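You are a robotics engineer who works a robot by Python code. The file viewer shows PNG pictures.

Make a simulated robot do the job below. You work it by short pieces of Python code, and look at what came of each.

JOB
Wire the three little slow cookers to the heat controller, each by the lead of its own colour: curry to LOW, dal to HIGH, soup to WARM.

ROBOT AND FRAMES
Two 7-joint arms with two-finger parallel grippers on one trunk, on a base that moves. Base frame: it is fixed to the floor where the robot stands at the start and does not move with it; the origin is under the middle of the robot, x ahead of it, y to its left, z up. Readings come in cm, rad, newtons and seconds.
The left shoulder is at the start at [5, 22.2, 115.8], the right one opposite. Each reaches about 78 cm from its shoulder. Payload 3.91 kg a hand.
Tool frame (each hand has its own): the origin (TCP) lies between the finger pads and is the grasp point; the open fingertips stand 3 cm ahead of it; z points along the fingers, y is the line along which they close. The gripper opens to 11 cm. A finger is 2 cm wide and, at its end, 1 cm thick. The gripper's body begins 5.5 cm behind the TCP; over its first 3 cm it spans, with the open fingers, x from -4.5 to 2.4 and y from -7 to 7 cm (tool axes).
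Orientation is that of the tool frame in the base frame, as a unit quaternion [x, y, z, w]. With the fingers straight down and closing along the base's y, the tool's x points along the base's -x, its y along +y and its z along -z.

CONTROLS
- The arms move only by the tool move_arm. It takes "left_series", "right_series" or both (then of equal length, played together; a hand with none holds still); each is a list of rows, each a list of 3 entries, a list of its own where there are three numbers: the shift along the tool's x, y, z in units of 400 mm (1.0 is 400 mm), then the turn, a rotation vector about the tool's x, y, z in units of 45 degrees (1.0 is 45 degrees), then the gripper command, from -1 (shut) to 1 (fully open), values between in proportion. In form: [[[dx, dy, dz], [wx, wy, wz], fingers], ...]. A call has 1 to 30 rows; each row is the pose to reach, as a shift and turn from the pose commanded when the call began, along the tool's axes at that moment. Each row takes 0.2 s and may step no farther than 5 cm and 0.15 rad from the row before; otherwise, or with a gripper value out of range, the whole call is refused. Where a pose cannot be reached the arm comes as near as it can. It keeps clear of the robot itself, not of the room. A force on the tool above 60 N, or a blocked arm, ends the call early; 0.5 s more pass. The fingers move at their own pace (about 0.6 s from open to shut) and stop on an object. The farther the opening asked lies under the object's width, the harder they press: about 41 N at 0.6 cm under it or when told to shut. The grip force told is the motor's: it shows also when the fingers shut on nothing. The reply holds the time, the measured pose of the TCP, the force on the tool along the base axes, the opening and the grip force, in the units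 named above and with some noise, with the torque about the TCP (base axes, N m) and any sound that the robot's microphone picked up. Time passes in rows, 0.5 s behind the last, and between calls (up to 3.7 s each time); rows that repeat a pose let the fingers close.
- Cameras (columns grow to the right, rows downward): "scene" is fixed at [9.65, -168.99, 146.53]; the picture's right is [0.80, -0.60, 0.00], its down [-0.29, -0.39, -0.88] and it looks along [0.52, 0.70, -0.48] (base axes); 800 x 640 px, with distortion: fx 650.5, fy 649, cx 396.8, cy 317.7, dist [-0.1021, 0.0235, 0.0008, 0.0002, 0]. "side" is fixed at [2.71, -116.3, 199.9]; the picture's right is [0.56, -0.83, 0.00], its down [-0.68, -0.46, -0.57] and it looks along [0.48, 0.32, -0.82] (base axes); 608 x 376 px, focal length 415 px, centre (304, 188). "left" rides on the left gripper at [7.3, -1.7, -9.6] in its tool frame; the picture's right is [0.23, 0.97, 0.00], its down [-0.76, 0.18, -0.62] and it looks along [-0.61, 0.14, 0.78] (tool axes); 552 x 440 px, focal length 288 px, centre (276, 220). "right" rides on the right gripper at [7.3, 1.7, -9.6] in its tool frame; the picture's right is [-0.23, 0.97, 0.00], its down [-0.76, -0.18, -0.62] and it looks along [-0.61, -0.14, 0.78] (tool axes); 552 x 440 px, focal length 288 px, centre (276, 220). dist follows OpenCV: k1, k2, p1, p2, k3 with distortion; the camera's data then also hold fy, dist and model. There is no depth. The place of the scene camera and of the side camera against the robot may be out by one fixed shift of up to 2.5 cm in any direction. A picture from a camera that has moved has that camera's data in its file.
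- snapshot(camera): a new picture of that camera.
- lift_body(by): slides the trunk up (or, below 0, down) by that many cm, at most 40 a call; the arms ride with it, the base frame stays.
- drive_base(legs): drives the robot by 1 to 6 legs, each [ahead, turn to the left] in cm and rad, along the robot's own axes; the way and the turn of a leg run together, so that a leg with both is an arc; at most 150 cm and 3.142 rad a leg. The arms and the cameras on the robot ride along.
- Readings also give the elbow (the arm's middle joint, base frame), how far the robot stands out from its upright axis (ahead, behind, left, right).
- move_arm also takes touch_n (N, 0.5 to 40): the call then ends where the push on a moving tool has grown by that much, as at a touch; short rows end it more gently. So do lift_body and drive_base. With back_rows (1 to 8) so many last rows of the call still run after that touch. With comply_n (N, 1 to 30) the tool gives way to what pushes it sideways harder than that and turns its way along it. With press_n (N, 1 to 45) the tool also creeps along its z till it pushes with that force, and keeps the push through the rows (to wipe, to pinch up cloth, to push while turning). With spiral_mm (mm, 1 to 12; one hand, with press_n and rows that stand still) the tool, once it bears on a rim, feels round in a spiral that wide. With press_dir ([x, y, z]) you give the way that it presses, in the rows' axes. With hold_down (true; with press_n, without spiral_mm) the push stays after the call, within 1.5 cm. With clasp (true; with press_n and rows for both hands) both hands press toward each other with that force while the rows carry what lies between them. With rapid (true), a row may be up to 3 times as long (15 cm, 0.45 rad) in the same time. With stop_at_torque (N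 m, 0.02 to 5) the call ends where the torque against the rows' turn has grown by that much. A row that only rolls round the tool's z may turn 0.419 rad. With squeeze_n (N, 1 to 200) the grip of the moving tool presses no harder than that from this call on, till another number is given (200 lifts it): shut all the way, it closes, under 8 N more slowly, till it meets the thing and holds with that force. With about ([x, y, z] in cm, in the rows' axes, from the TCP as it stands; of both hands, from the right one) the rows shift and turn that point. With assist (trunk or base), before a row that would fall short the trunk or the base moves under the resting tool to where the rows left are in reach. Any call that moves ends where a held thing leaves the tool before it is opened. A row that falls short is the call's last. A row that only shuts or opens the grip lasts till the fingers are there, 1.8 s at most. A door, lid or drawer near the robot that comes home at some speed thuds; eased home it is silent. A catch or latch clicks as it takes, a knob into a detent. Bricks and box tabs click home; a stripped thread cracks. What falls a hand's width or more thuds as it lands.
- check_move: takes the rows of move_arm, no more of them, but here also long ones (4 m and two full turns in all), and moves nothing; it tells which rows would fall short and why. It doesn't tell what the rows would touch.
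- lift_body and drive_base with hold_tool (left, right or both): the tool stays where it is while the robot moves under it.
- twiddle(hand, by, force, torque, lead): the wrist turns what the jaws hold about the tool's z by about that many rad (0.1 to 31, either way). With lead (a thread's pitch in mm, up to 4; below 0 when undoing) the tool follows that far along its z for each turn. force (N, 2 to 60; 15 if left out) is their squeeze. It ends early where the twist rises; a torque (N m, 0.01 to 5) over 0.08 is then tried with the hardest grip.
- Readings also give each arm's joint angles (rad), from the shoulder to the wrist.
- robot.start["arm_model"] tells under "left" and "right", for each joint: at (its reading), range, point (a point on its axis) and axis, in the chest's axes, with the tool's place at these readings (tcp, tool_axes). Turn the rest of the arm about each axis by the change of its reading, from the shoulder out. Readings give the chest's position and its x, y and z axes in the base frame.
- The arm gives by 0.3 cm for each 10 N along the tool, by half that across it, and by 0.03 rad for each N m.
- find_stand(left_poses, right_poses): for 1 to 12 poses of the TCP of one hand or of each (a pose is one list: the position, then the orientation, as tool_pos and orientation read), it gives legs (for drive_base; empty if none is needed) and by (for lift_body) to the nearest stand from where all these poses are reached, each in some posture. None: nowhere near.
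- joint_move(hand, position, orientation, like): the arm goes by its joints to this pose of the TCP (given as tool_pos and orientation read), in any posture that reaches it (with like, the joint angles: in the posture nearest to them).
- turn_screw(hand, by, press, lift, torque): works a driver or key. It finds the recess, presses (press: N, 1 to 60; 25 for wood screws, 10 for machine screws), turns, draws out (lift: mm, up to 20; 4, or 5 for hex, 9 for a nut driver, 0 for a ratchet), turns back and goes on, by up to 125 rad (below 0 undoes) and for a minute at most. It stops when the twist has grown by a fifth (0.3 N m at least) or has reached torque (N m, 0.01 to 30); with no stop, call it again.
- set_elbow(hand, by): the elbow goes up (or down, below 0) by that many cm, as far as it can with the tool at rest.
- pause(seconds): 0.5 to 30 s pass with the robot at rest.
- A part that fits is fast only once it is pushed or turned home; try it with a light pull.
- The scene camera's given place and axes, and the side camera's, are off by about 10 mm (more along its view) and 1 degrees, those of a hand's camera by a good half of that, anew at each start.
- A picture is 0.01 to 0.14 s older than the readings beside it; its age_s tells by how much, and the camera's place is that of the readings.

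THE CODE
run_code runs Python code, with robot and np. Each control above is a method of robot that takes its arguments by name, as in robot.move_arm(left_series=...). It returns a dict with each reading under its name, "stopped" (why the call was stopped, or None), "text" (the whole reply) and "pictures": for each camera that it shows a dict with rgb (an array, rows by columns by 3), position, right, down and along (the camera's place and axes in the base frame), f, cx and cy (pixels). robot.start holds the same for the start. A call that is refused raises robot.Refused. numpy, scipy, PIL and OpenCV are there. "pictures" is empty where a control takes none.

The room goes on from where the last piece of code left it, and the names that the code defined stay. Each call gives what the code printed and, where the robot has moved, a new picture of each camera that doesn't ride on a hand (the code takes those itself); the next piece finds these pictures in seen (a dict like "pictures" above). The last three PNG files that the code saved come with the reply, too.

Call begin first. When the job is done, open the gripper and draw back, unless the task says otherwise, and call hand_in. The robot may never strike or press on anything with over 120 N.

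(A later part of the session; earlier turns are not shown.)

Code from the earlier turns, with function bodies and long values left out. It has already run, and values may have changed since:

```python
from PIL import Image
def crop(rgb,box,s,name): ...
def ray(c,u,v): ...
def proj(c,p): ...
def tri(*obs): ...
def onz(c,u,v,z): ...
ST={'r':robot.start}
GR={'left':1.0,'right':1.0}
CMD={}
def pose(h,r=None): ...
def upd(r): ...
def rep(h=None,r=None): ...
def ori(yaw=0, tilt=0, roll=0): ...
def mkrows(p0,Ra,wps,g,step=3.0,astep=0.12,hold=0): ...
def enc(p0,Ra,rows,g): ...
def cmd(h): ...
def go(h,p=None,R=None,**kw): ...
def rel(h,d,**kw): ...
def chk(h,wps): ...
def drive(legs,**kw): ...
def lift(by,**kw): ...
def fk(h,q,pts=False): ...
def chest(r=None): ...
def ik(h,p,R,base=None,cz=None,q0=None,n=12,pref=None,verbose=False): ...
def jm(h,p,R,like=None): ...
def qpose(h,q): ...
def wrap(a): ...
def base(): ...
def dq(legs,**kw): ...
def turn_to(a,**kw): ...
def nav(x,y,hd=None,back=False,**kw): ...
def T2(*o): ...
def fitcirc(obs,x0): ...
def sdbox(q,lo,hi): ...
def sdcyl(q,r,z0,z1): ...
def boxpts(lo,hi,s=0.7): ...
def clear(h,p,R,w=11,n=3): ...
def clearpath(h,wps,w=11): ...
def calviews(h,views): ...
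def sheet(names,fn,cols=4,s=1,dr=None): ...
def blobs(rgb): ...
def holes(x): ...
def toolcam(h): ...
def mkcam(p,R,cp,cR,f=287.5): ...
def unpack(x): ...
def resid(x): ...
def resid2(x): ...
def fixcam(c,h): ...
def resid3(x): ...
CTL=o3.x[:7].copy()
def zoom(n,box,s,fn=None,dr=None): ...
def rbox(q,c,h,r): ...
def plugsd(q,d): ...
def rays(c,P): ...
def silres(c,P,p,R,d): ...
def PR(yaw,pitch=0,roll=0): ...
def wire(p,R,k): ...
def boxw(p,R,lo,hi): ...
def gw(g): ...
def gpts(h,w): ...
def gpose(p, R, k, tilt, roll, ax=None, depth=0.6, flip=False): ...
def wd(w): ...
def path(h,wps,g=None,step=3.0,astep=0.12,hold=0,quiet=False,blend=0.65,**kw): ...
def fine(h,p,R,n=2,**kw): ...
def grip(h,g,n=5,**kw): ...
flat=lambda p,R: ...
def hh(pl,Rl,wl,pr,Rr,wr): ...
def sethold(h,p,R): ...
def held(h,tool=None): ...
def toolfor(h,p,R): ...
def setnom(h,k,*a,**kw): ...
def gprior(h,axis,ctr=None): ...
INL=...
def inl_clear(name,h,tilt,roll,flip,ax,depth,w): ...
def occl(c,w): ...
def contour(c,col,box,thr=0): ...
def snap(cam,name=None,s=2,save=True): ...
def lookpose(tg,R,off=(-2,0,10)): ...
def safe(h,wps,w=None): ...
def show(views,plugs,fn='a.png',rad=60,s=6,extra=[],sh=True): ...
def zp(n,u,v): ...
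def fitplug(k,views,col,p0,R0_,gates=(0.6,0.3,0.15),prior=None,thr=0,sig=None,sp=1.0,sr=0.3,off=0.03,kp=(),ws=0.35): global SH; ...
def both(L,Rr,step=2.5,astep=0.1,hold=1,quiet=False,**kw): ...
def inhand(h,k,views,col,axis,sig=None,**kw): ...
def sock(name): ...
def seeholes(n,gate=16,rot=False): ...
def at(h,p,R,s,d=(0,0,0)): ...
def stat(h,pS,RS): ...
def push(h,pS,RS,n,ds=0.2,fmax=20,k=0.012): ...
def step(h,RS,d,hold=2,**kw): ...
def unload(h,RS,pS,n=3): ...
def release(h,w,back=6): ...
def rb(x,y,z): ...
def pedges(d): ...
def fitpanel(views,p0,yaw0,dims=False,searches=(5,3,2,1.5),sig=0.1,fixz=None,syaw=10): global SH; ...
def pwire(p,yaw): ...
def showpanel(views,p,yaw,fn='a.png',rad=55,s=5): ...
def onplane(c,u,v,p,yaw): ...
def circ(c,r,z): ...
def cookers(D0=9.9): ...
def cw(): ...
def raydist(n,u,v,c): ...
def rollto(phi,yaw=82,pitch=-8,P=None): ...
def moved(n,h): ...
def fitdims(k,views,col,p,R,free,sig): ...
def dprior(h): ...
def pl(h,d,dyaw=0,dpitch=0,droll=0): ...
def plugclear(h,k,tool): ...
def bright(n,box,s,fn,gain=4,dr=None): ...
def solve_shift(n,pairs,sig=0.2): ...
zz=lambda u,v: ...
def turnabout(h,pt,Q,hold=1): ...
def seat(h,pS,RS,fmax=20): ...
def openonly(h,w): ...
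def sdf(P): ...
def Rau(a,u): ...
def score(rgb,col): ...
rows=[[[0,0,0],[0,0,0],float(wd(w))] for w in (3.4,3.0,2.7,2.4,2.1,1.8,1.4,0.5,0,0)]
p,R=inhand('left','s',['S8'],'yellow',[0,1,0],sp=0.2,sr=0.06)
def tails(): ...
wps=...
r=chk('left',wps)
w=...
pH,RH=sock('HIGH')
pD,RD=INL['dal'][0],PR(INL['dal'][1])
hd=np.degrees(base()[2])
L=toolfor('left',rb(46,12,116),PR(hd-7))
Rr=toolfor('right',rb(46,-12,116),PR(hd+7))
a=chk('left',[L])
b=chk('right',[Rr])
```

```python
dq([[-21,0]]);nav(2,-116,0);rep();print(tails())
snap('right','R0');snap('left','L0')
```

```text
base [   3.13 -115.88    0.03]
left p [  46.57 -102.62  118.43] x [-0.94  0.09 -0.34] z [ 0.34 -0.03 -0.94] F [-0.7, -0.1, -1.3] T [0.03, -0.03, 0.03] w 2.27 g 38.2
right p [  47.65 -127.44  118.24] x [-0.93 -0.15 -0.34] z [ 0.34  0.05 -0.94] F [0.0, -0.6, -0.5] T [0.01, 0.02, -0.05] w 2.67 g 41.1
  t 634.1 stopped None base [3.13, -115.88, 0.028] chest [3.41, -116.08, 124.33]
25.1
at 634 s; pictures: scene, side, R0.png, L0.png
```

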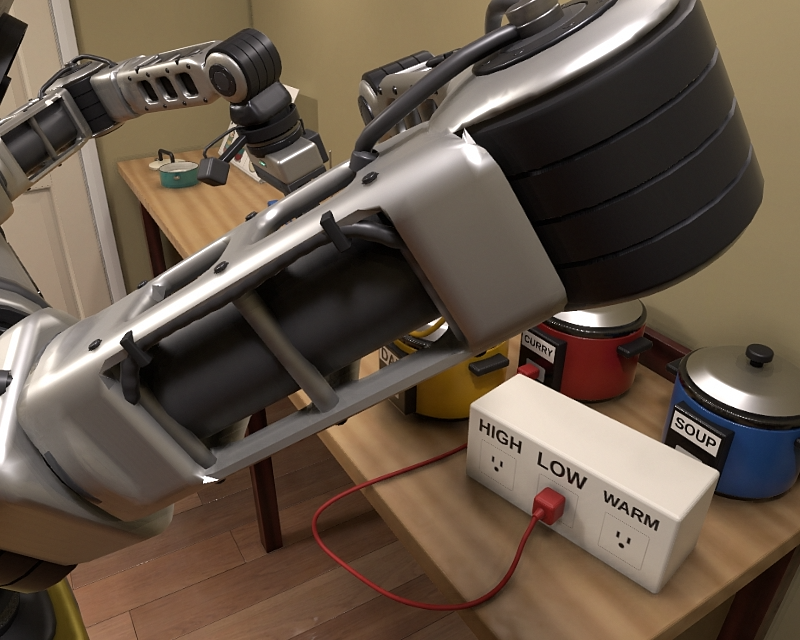

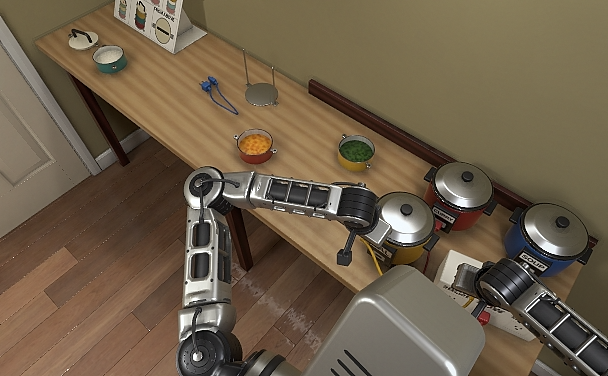

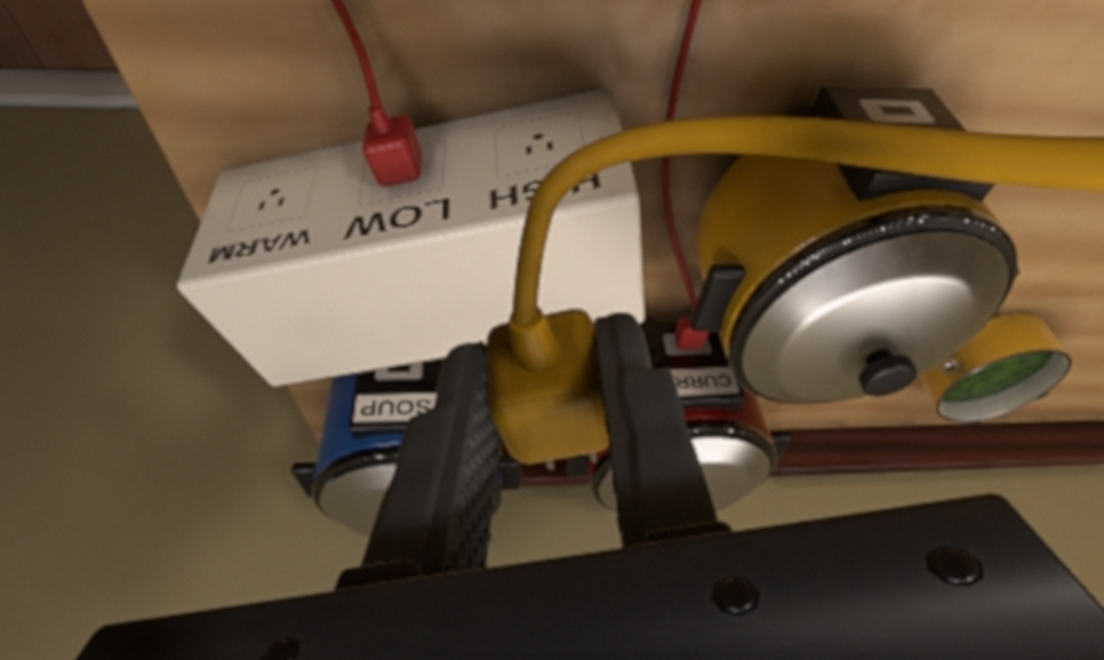

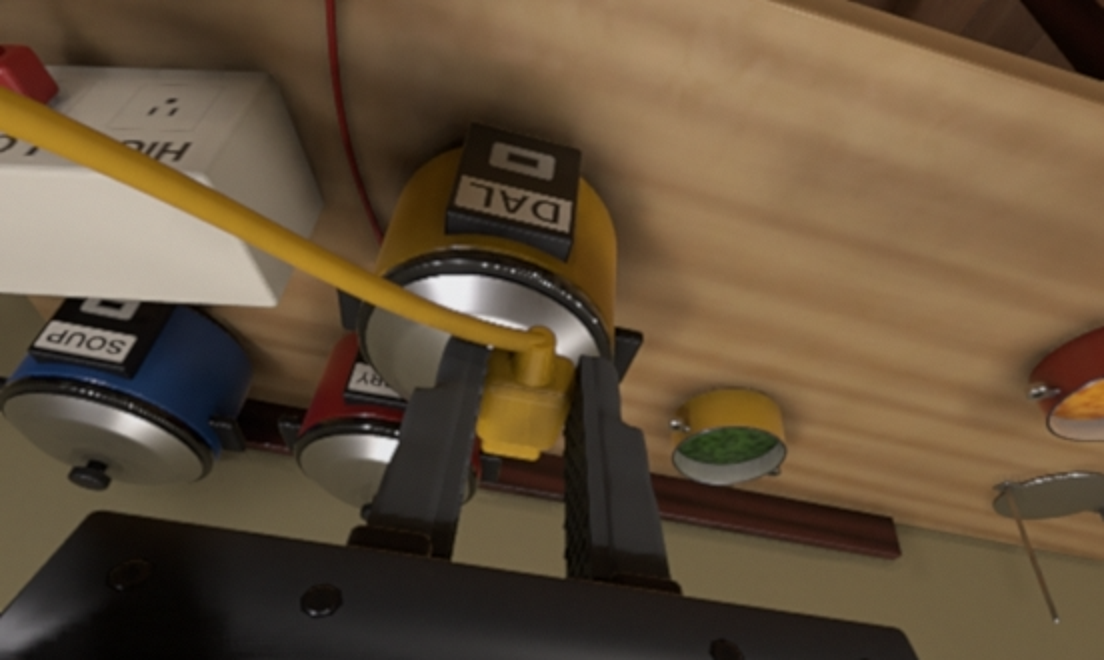

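```python
L=at('left',pD,RD,-7,(0,0,6));Rr=at('right',pH,RH,-7,(0,0,6))
print(safe('left',[L]),safe('right',[Rr]));both(L,Rr,step=1.5,quiet=True)
L=at('left',pD,RD,-6,(0,0,0.5));Rr=at('right',pH,RH,-7,(0,0,0.3));both(L,Rr,step=1,hold=3)
snap('right','R1');snap('left','L1');print(tails())
x=seeholes('R1')
a=inhand('right','m',['R1'],'yellow',[0,1,0],sp=0.2,sr=0.05);b=inhand('left','s',['L1'],'yellow',[0,1,0],sp=0.2,sr=0.05)
pp,yw,_=fitpanel(['L1'],pD,INL['dal'][1],sig=0.02,fixz=pD[2])
Image.fromarray(np.hstack([zoom('R1',(200,120,340,260),5,dr=[]),zoom('L1',(190,120,330,260),5,dr=[(pwire(pp,yw),(0,255,0))])])).save('a.png')
```

```text
((7.56, 'fing', 'dal'), (13.58, 'body', 'body')) ((7.53, 'fing', 'ctl'), (13.77, 'body', 'body'))
left p [  48.21 -103.88   94.11] x [-0.93  0.12 -0.34] z [ 0.34 -0.04 -0.94] F [0.2, 0.1, 0.4] T [0.01, 0.03, 0.0] w 2.27 g 38.0
right p [  46.91 -127.73   94.52] x [-0.94 -0.11 -0.34] z [ 0.33  0.03 -0.94] F [0.2, 0.4, -0.9] T [0.05, -0.01, -0.02] w 2.67 g 41.1
  t 639.1 stopped None base [3.13, -115.88, 0.028] chest [3.42, -116.07, 124.33]
   ["left joints allow a turn about the tool's z of: [4.538, -2.793]", "right joints allow a turn about the tool's z of: [2.793, -4.712]"]
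24.2
R1 sockets [0, 2] shift [-0.1   0.06  0.1 ] yaw 0.2 res 3.1
m p [  49.62 -127.44   92.16] ypr [ 7.  -1.2 -0.6] n [105] mean/rms 0.017 0.031 shifts [ 0. -0. -0.] kp []
  vs held: d [ 0.25 -0.04 -0.24] rot [-0.1 -1.3  0. ]
s p [  50.7  -104.19   92.05] ypr [-6.9 -3.2  0.1] n [79] mean/rms 0.054 0.039 shifts [-0. -0.  0.] kp []
  vs held: d [-0.01  0.02  0.21] rot [-0.  -3.1 -0. ]
['L1'] p [  56.86 -104.98   91.34] yaw -6.67 n [32] cost 2.1 dims  sh [-0. -0.  0.]
at 639 s; pictures: scene, side, R1.png, L1.png, a.png
```

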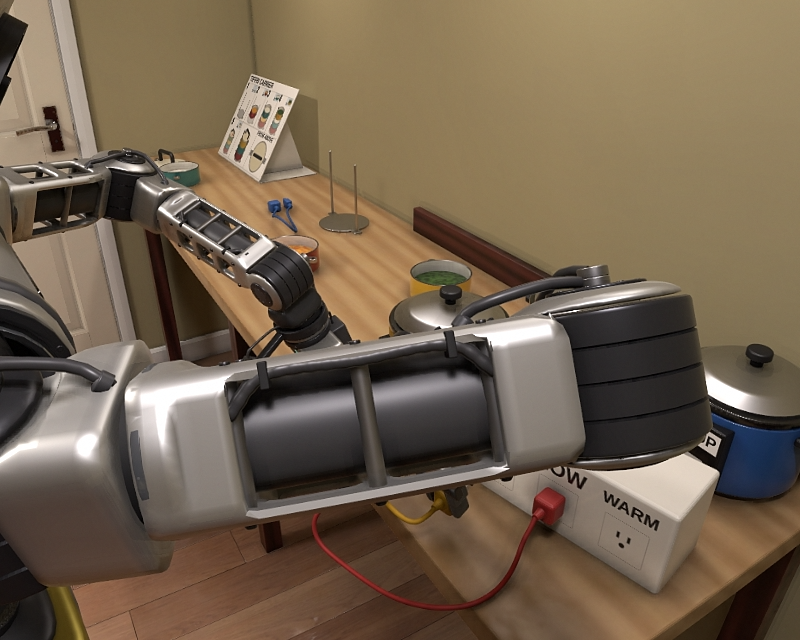

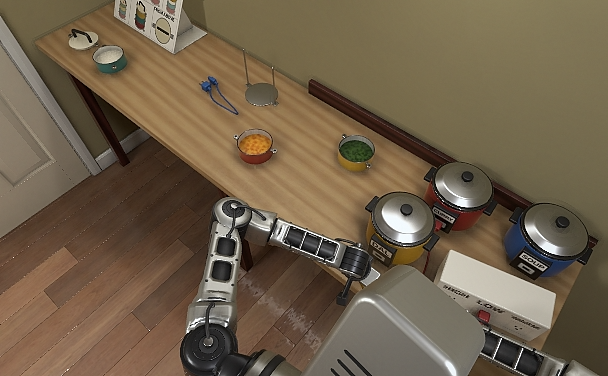

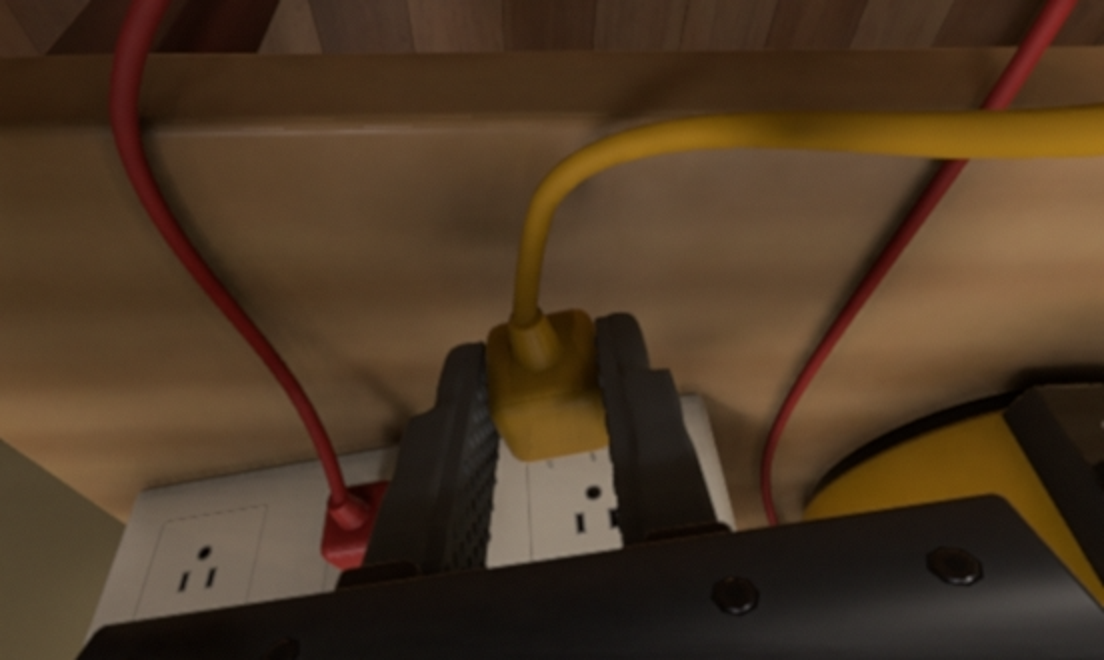

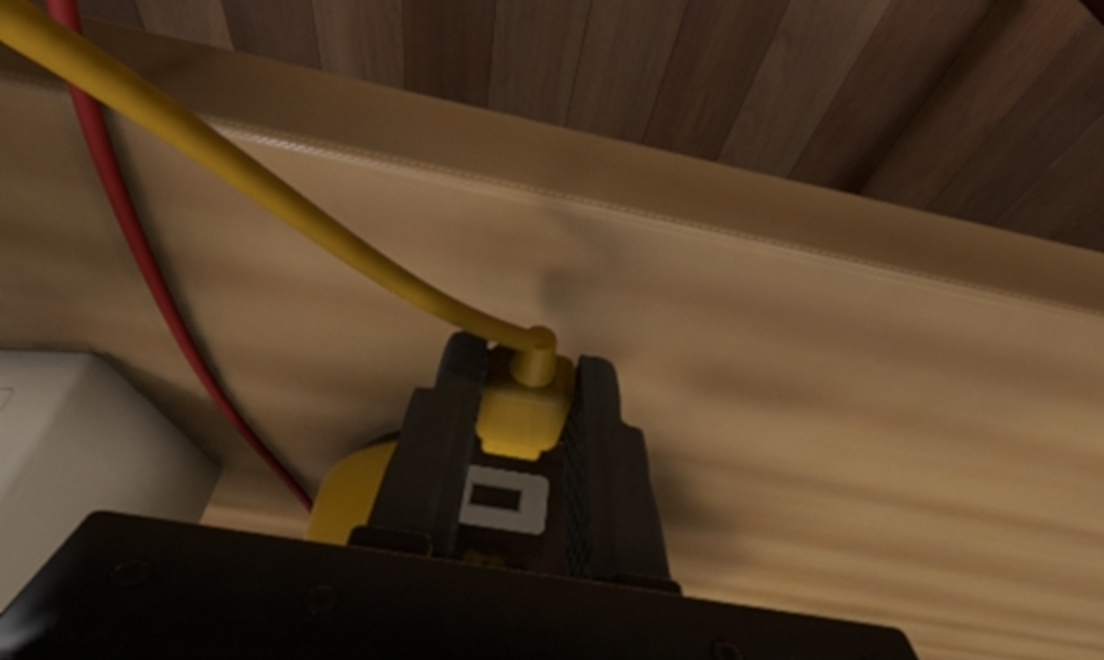

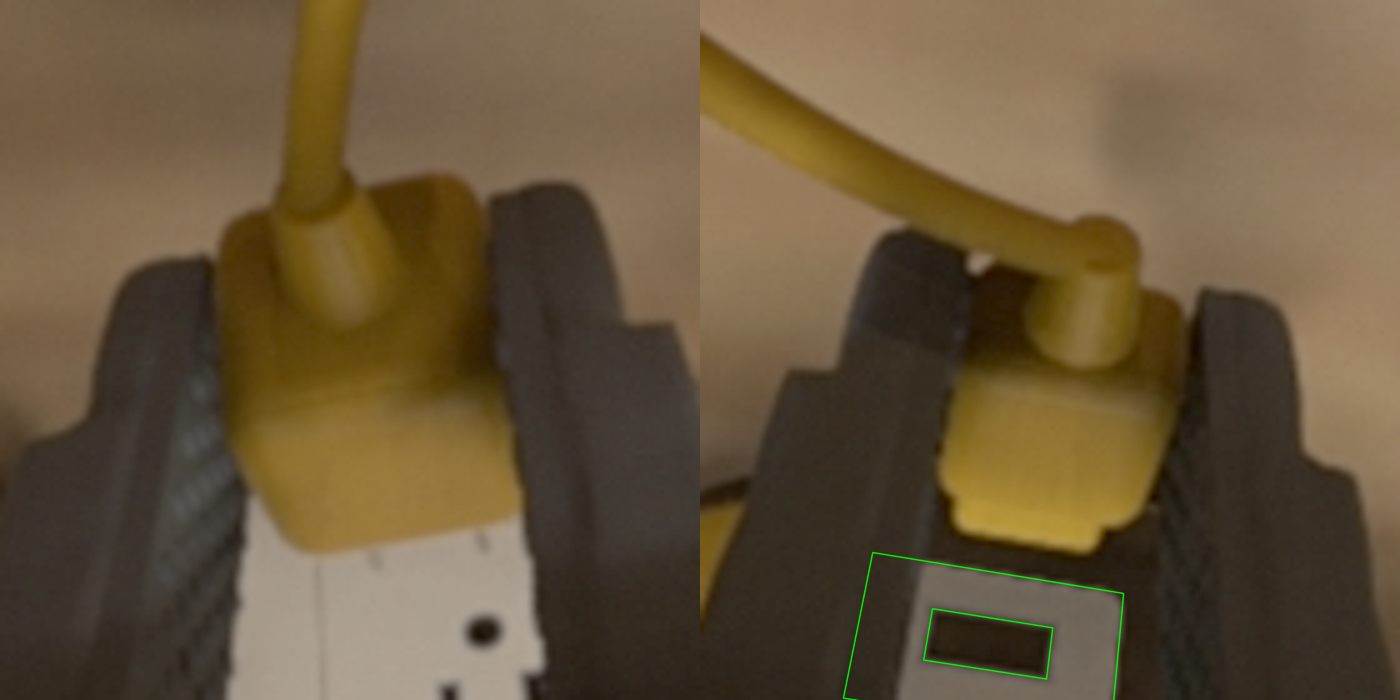

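```python
def cmpimg(ns,box,s,fn):
    ims=[]
    for n in ns:
        im=zoom(n,box,s).copy()
        for k in range(0,im.shape[0],10*s): im[k,::4]=(0,255,255)
        for k in range(0,im.shape[1],10*s): im[::4,k]=(0,255,255)
        ims.append(im)
    Image.fromarray(np.hstack(ims)).save(fn)
cmpimg(['S8','L1'],(220,150,310,240),8,'a.png');cmpimg(['H7','R1'],(230,140,330,240),7,'b.png')
```

```text
at 639 s; pictures: a.png, b.png
```

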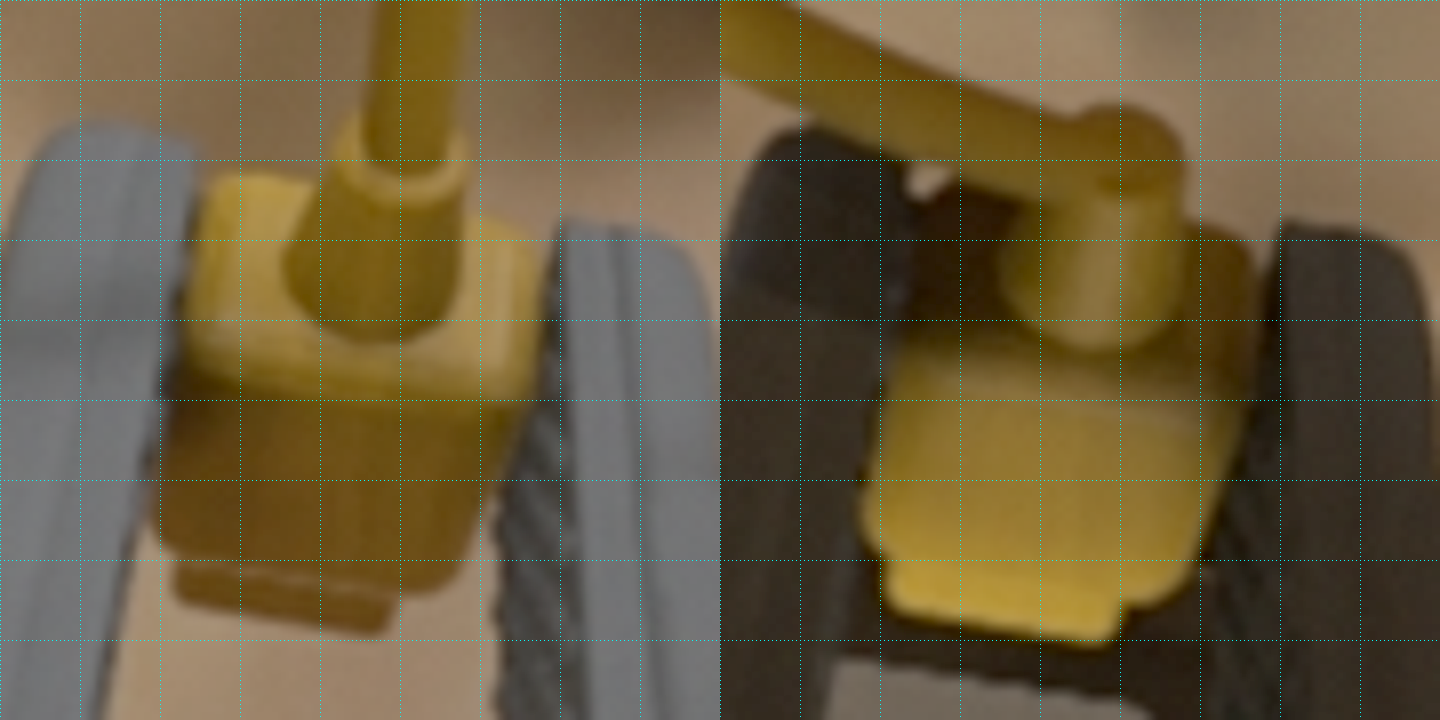

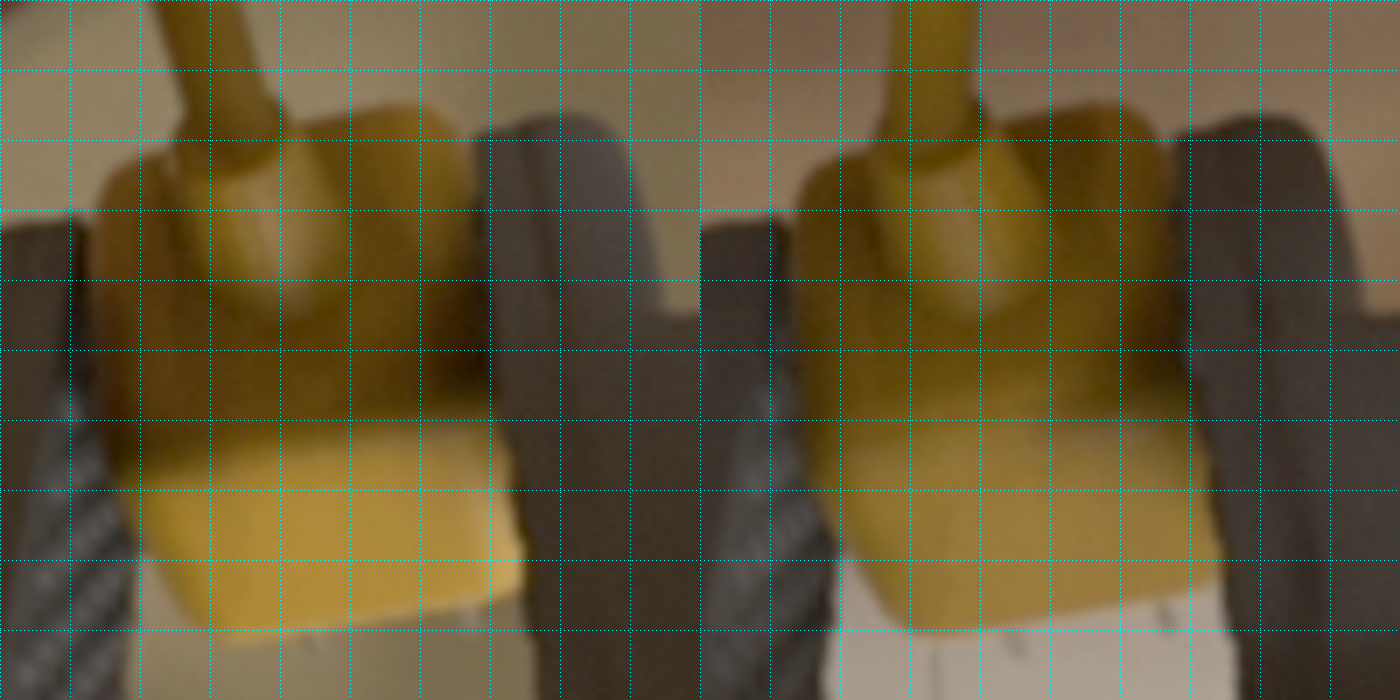

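```python
L=at('left',pD,RD,-3.2);Rr=at('right',pH,RH,-4.5);both(L,Rr,step=0.6,hold=2,quiet=True)
fine('left',*L,n=1);fine('right',*Rr,n=1)
stat('left',pD,RD);stat('right',pH,RH)
snap('right','R2',save=False);snap('left','L2',save=False)
x=seeholes('R2')
pp,yw,_=fitpanel(['L2'],pD,INL['dal'][1],sig=0.02,fixz=pD[2])
H=holes(CTL);segs=[(h+[0,0,-0.1],h+[0,0,0.1]) for h in H[0]]+[(h+[0,-0.1,0],h+[0,0.1,0]) for h in H[0]]
Image.fromarray(np.hstack([zoom('R2',(220,160,340,280),6,dr=[(segs,(0,255,0))]),zoom('L2',(200,160,320,280),6,dr=[(pwire(pp,yw),(0,255,0))])])).save('a.png')
```

```text
rel [-3.22  0.03 -0.07] rot [ 0.1 -0.1  0.3] F [-0.1 -0.3 -0.8] T [0.01 0.   0.01] w 2.27 None []
rel [-4.49  0.03  0.  ] rot [-0.1 -0.4 -0.1] F [0.5 0.6 0.1] T [ 0.02 -0.02 -0.04] w 2.67 None []
R2 sockets [0, 2] shift [-0.06 -0.07  0.13] yaw 0.02 res 0.3
['L2'] p [  56.91 -104.97   91.37] yaw -7.16 n [29] cost 5.9 dims  sh [ 0.   -0.    0.01]
at 642 s; pictures: scene, side, a.png
```

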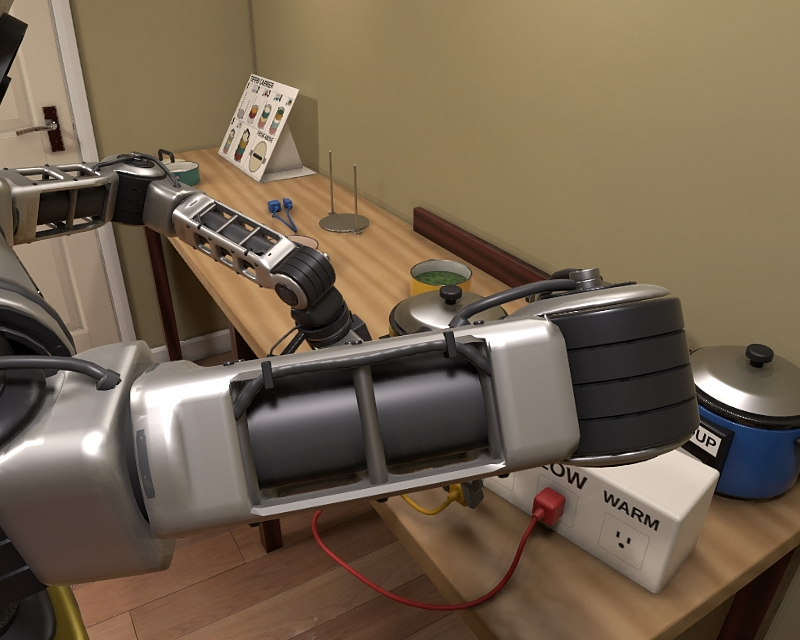

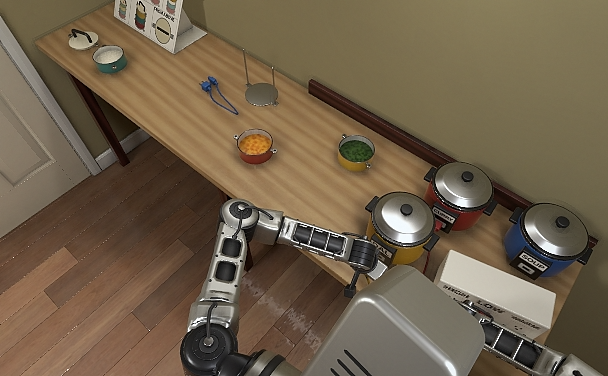

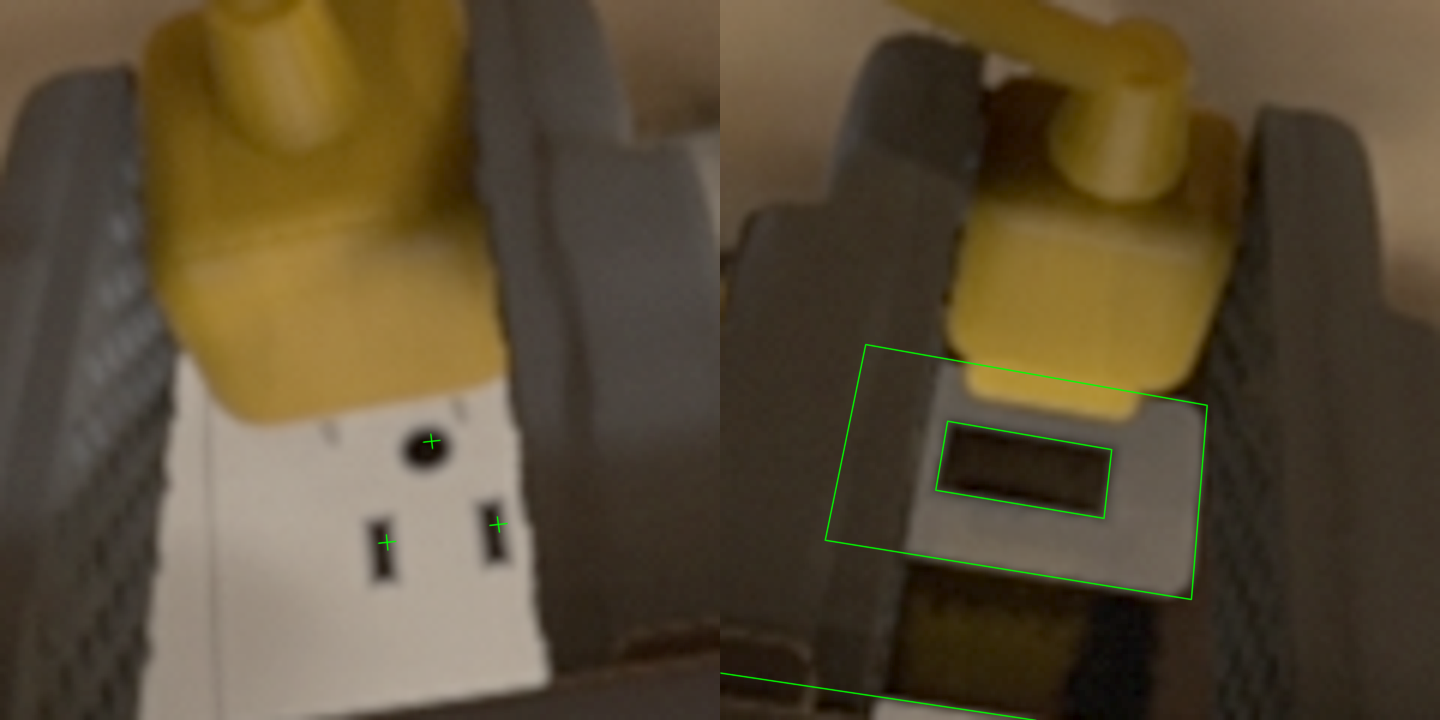

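```python
pH2=pH+x[:3]
pS,RS=np.array([56.9,-104.97,91.37]),PR(-6.8)
go('left',*pl('left',[-1.6,0,0]),step=0.4,hold=1,quiet=True);fine('left',*pl('left',[-1.6,0,0]),n=1);stat('left',pS,RS)
push('left',pS,RS,7,ds=0.2,fmax=5)
snap('left','L3',save=False);zoom('L3',(200,160,320,280),6,'a.png',dr=[(pwire(pS,-6.8),(0,255,0))]);
```

```text
rel [-1.66  0.06  0.07] rot [0.1 0.  0. ] F [-0.1 -0.4 -0.3] T [ 0.02 -0.04  0.  ] w 2.27 None []
rel [-1.36  0.    0.21] rot [-0.  -0.2 -0.1] F [-2.1 -0.6  0.8] T [-0.03 -0.02 -0.04] w 2.27 None []
rel [-1.26  0.02  0.07] rot [-0.1  0.  -0.3] F [-4.6 -2.5  1.7] T [-0.03 -0.   -0.08] w 2.27 None []
rel [-1.18 -0.05  0.27] rot [-0.1  0.   0.1] F [-6.6 -1.9  1.9] T [ 0.02  0.02 -0.06] w 2.27 None []
at 647 s; pictures: scene, side, a.png
```

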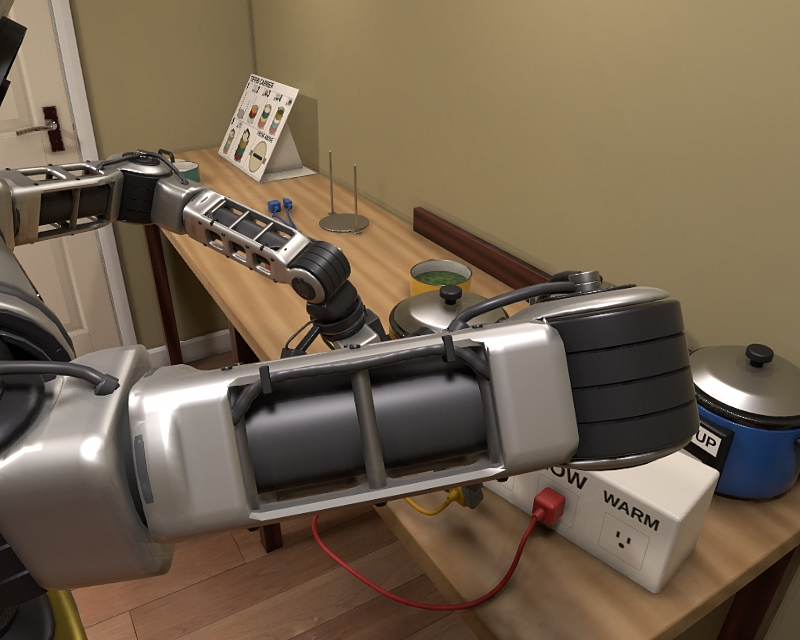

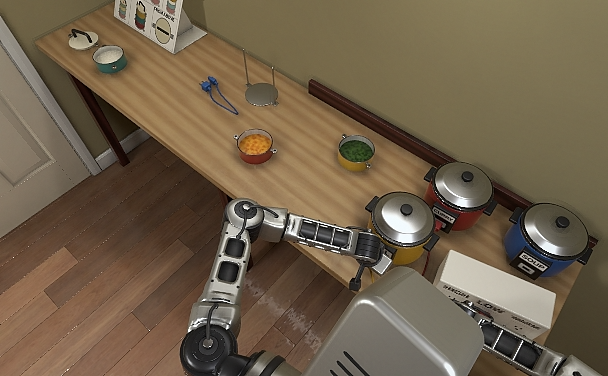

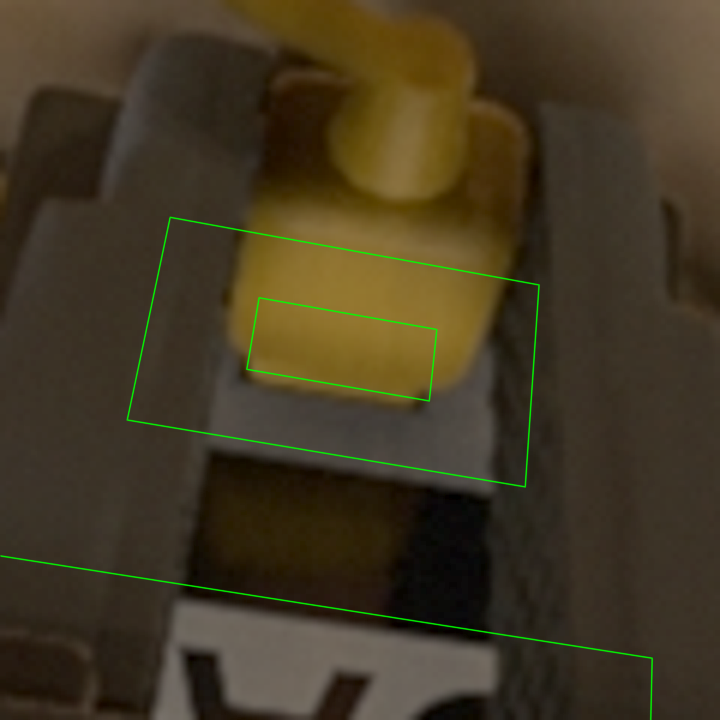

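```python
push('left',pS,RS,5,ds=0.2,fmax=13,k=0.025)
snap('left','L4',save=False);cmpimg(['L2','L3','L4'],(220,180,300,260),7,'a.png')
```

```text
rel [-1.12  0.04  0.04] rot [-0.1  0.2  0.2] F [-6.1 -0.1  2.5] T [-0.04  0.01  0.02] w 2.27 None []
rel [-0.91  0.04  0.16] rot [-0.2  0.1  0.1] F [-8.7 -0.9  3.7] T [-0.    0.03 -0.03] w 2.27 None []
rel [-0.75  0.01  0.22] rot [0.  0.5 0.1] F [-11.1   0.1   2.3] T [-0.02  0.16  0.  ] w 2.27 None []
rel [-0.74 -0.02  0.18] rot [-0.   0.9  0.2] F [-13.3   1.1   0.3] T [-0.01  0.21  0.03] w 2.27 None []
at 650 s; pictures: scene, side, a.png
```

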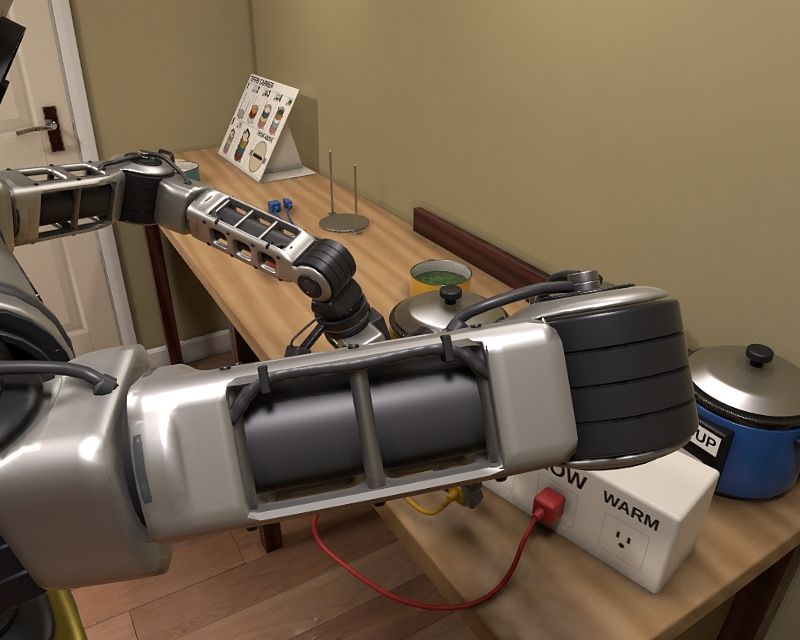

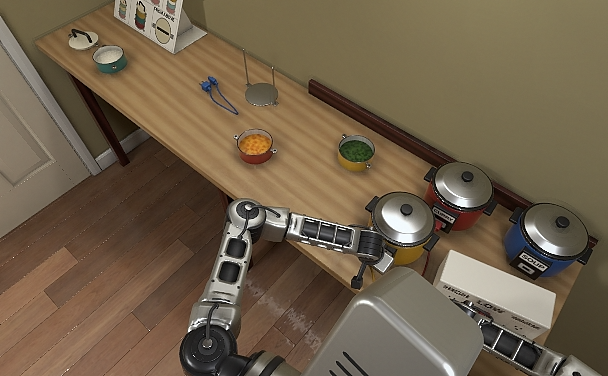

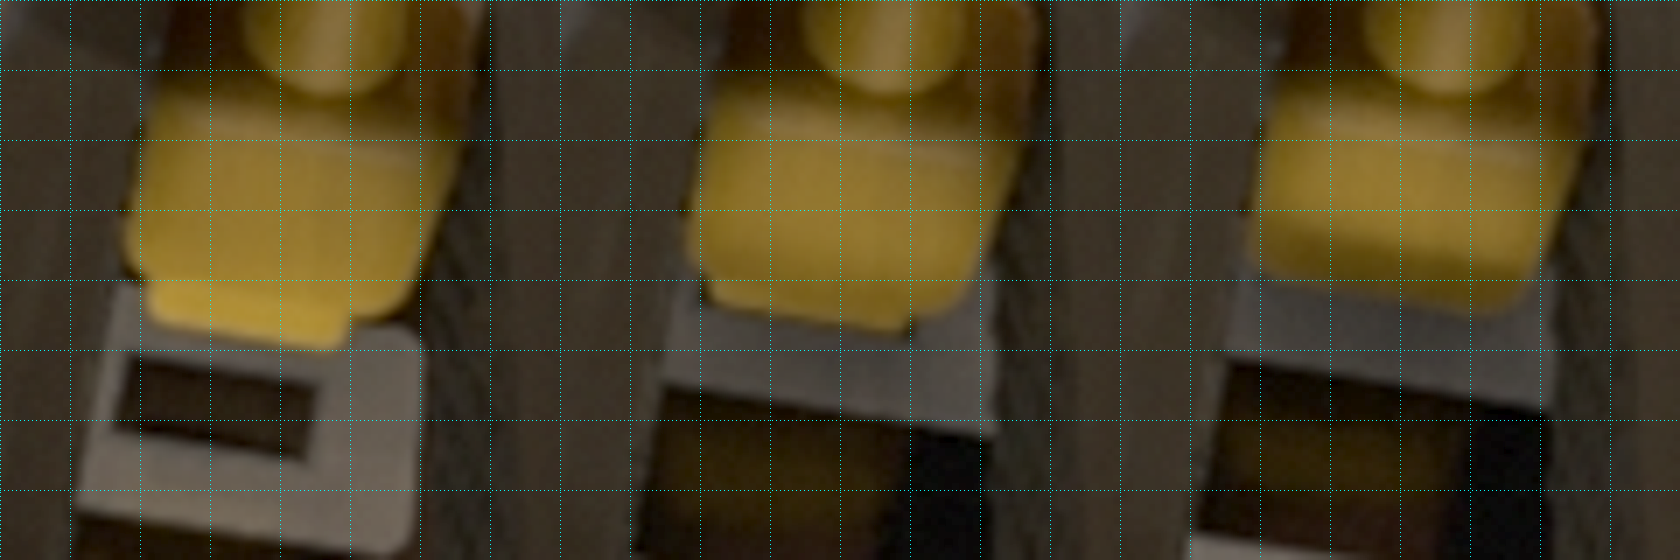

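```python
push('left',pS,RS,5,ds=0.17,fmax=19,k=0.02)
snap('left','L5',save=False);cmpimg(['L3','L4','L5'],(220,180,300,260),7,'a.png')
```

```text
rel [-0.45 -0.02  0.26] rot [-0.   0.7  0.2] F [-10.6  -0.6   0.7] T [-0.02  0.23  0.03] w 2.27 None ['heard: snap']
rel [-0.33 -0.07  0.03] rot [-0.   0.7  0.3] F [-12.3  -0.4  -0.2] T [0.02 0.24 0.03] w 2.27 None []
rel [-0.33 -0.07  0.04] rot [0.  1.1 0.5] F [-15.9  -0.5  -0.2] T [0.   0.32 0.08] w 2.27 None []
rel [-0.32 -0.07  0.04] rot [0.1 1.1 0.6] F [-18.6   1.    0.2] T [0.01 0.26 0.1 ] w 2.27 None []
rel [-0.12  0.    0.12] rot [0.2 1.1 0.5] F [-18.7   0.4   1.4] T [0.02 0.26 0.14] w 2.27 None []
at 655 s; pictures: scene, side, a.png
```

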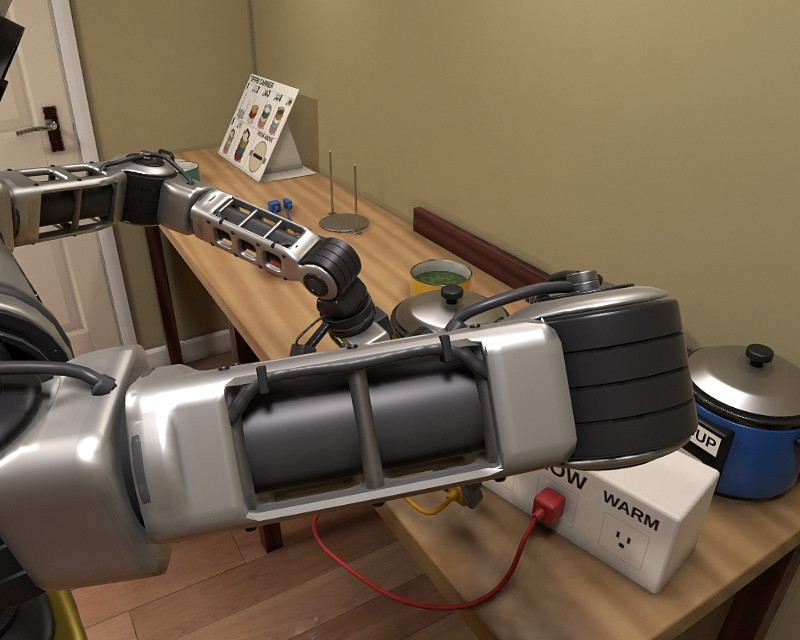

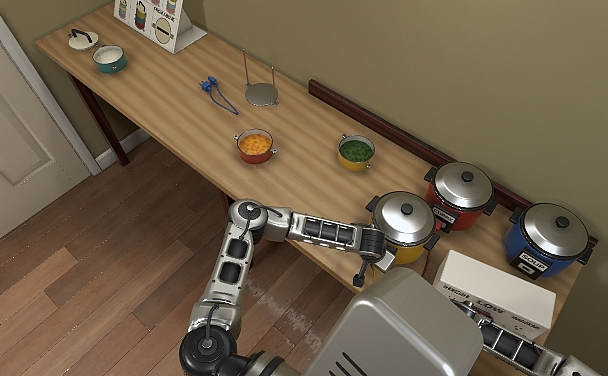

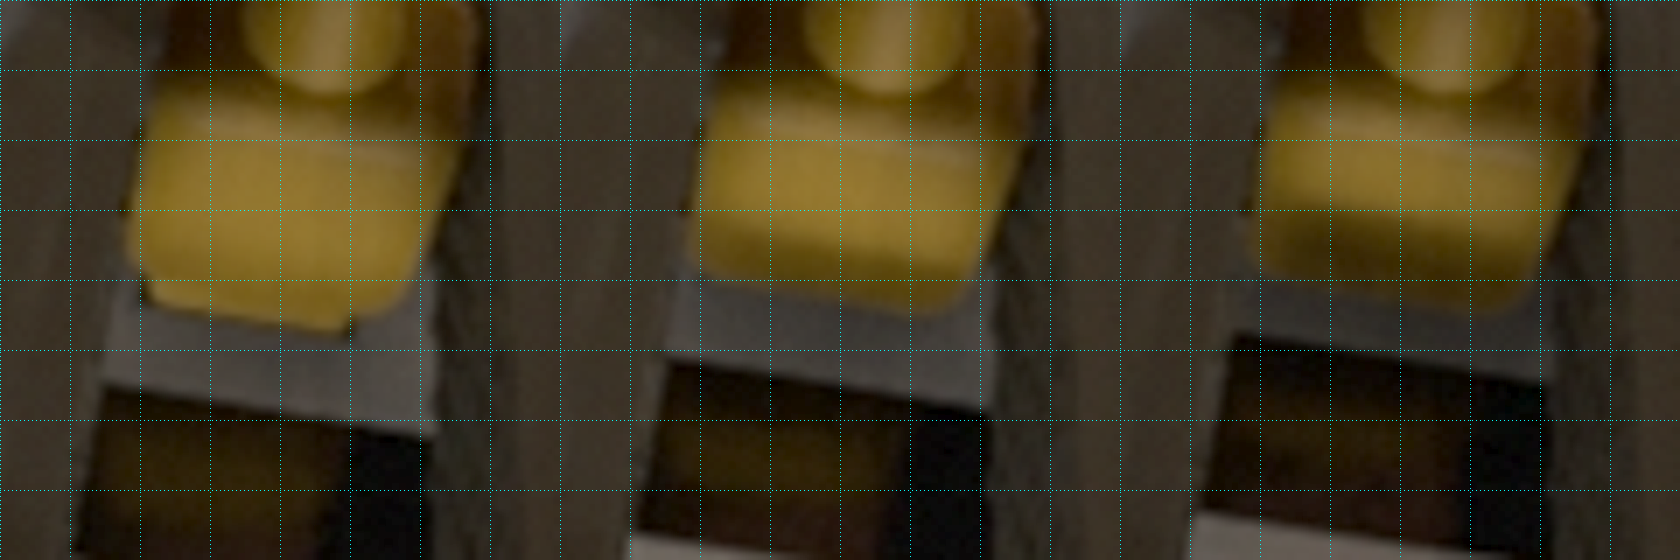

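```python
def pulltest(h,pS,RS):
    for i in range(12):
        F=RS.inv().apply(ST['r'][h+'_contact_force'])
        r=step(h,RS,[-0.3 if F[0]<-6 else -0.13,np.clip(.015*F[1],-.06,.06),np.clip(.015*F[2],-.06,.06)]);stat(h,pS,RS)
        if RS.inv().apply(r[h+'_contact_force'])[0]>2.8: break
    print('pull:',end=' ');stat(h,pS,RS);unload(h,RS,pS)
pulltest('left',pS,RS)
snap('left','L6',save=False);cmpimg(['L4','L5','L6'],(220,180,300,260),7,'a.png')
```

```text
rel [-0.11 -0.01  0.12] rot [0.1 0.9 0.4] F [-12.5  -1.   -1.8] T [-0.02  0.22  0.08] w 2.27 None []
rel [-0.11 -0.    0.11] rot [-0.   0.4  0.5] F [-4.4 -0.9 -0.8] T [0.01 0.12 0.05] w 2.27 None []
rel [-0.11  0.01  0.11] rot [-0.   0.4  0.3] F [-2.4 -1.7 -3.8] T [-0.01  0.11  0.01] w 2.27 None []
rel [-0.12  0.    0.11] rot [0.  0.3 0.3] F [-2.5  0.3 -2.3] T [-0.06  0.11  0.05] w 2.27 None []
rel [-0.12 -0.01  0.14] rot [-0.   0.   0.5] F [ 0.5  1.5 -0.8] T [0.07 0.03 0.07] w 2.27 None []
rel [-0.11 -0.02  0.14] rot [-0.1 -0.1  0.2] F [ 3.   0.8 -2.8] T [0.05 0.02 0.06] w 2.27 None []
pull: rel [-0.11 -0.02  0.14] rot [-0.1 -0.1  0.2] F [ 3.   0.8 -2.8] T [0.05 0.02 0.06] w 2.27 None []
rel [-0.11 -0.01  0.14] rot [-0.1 -0.1  0.3] F [-0.2  1.7  0.5] T [ 0.02 -0.01  0.05] w 2.27 None []
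at 661 s; pictures: scene, side, a.png
```

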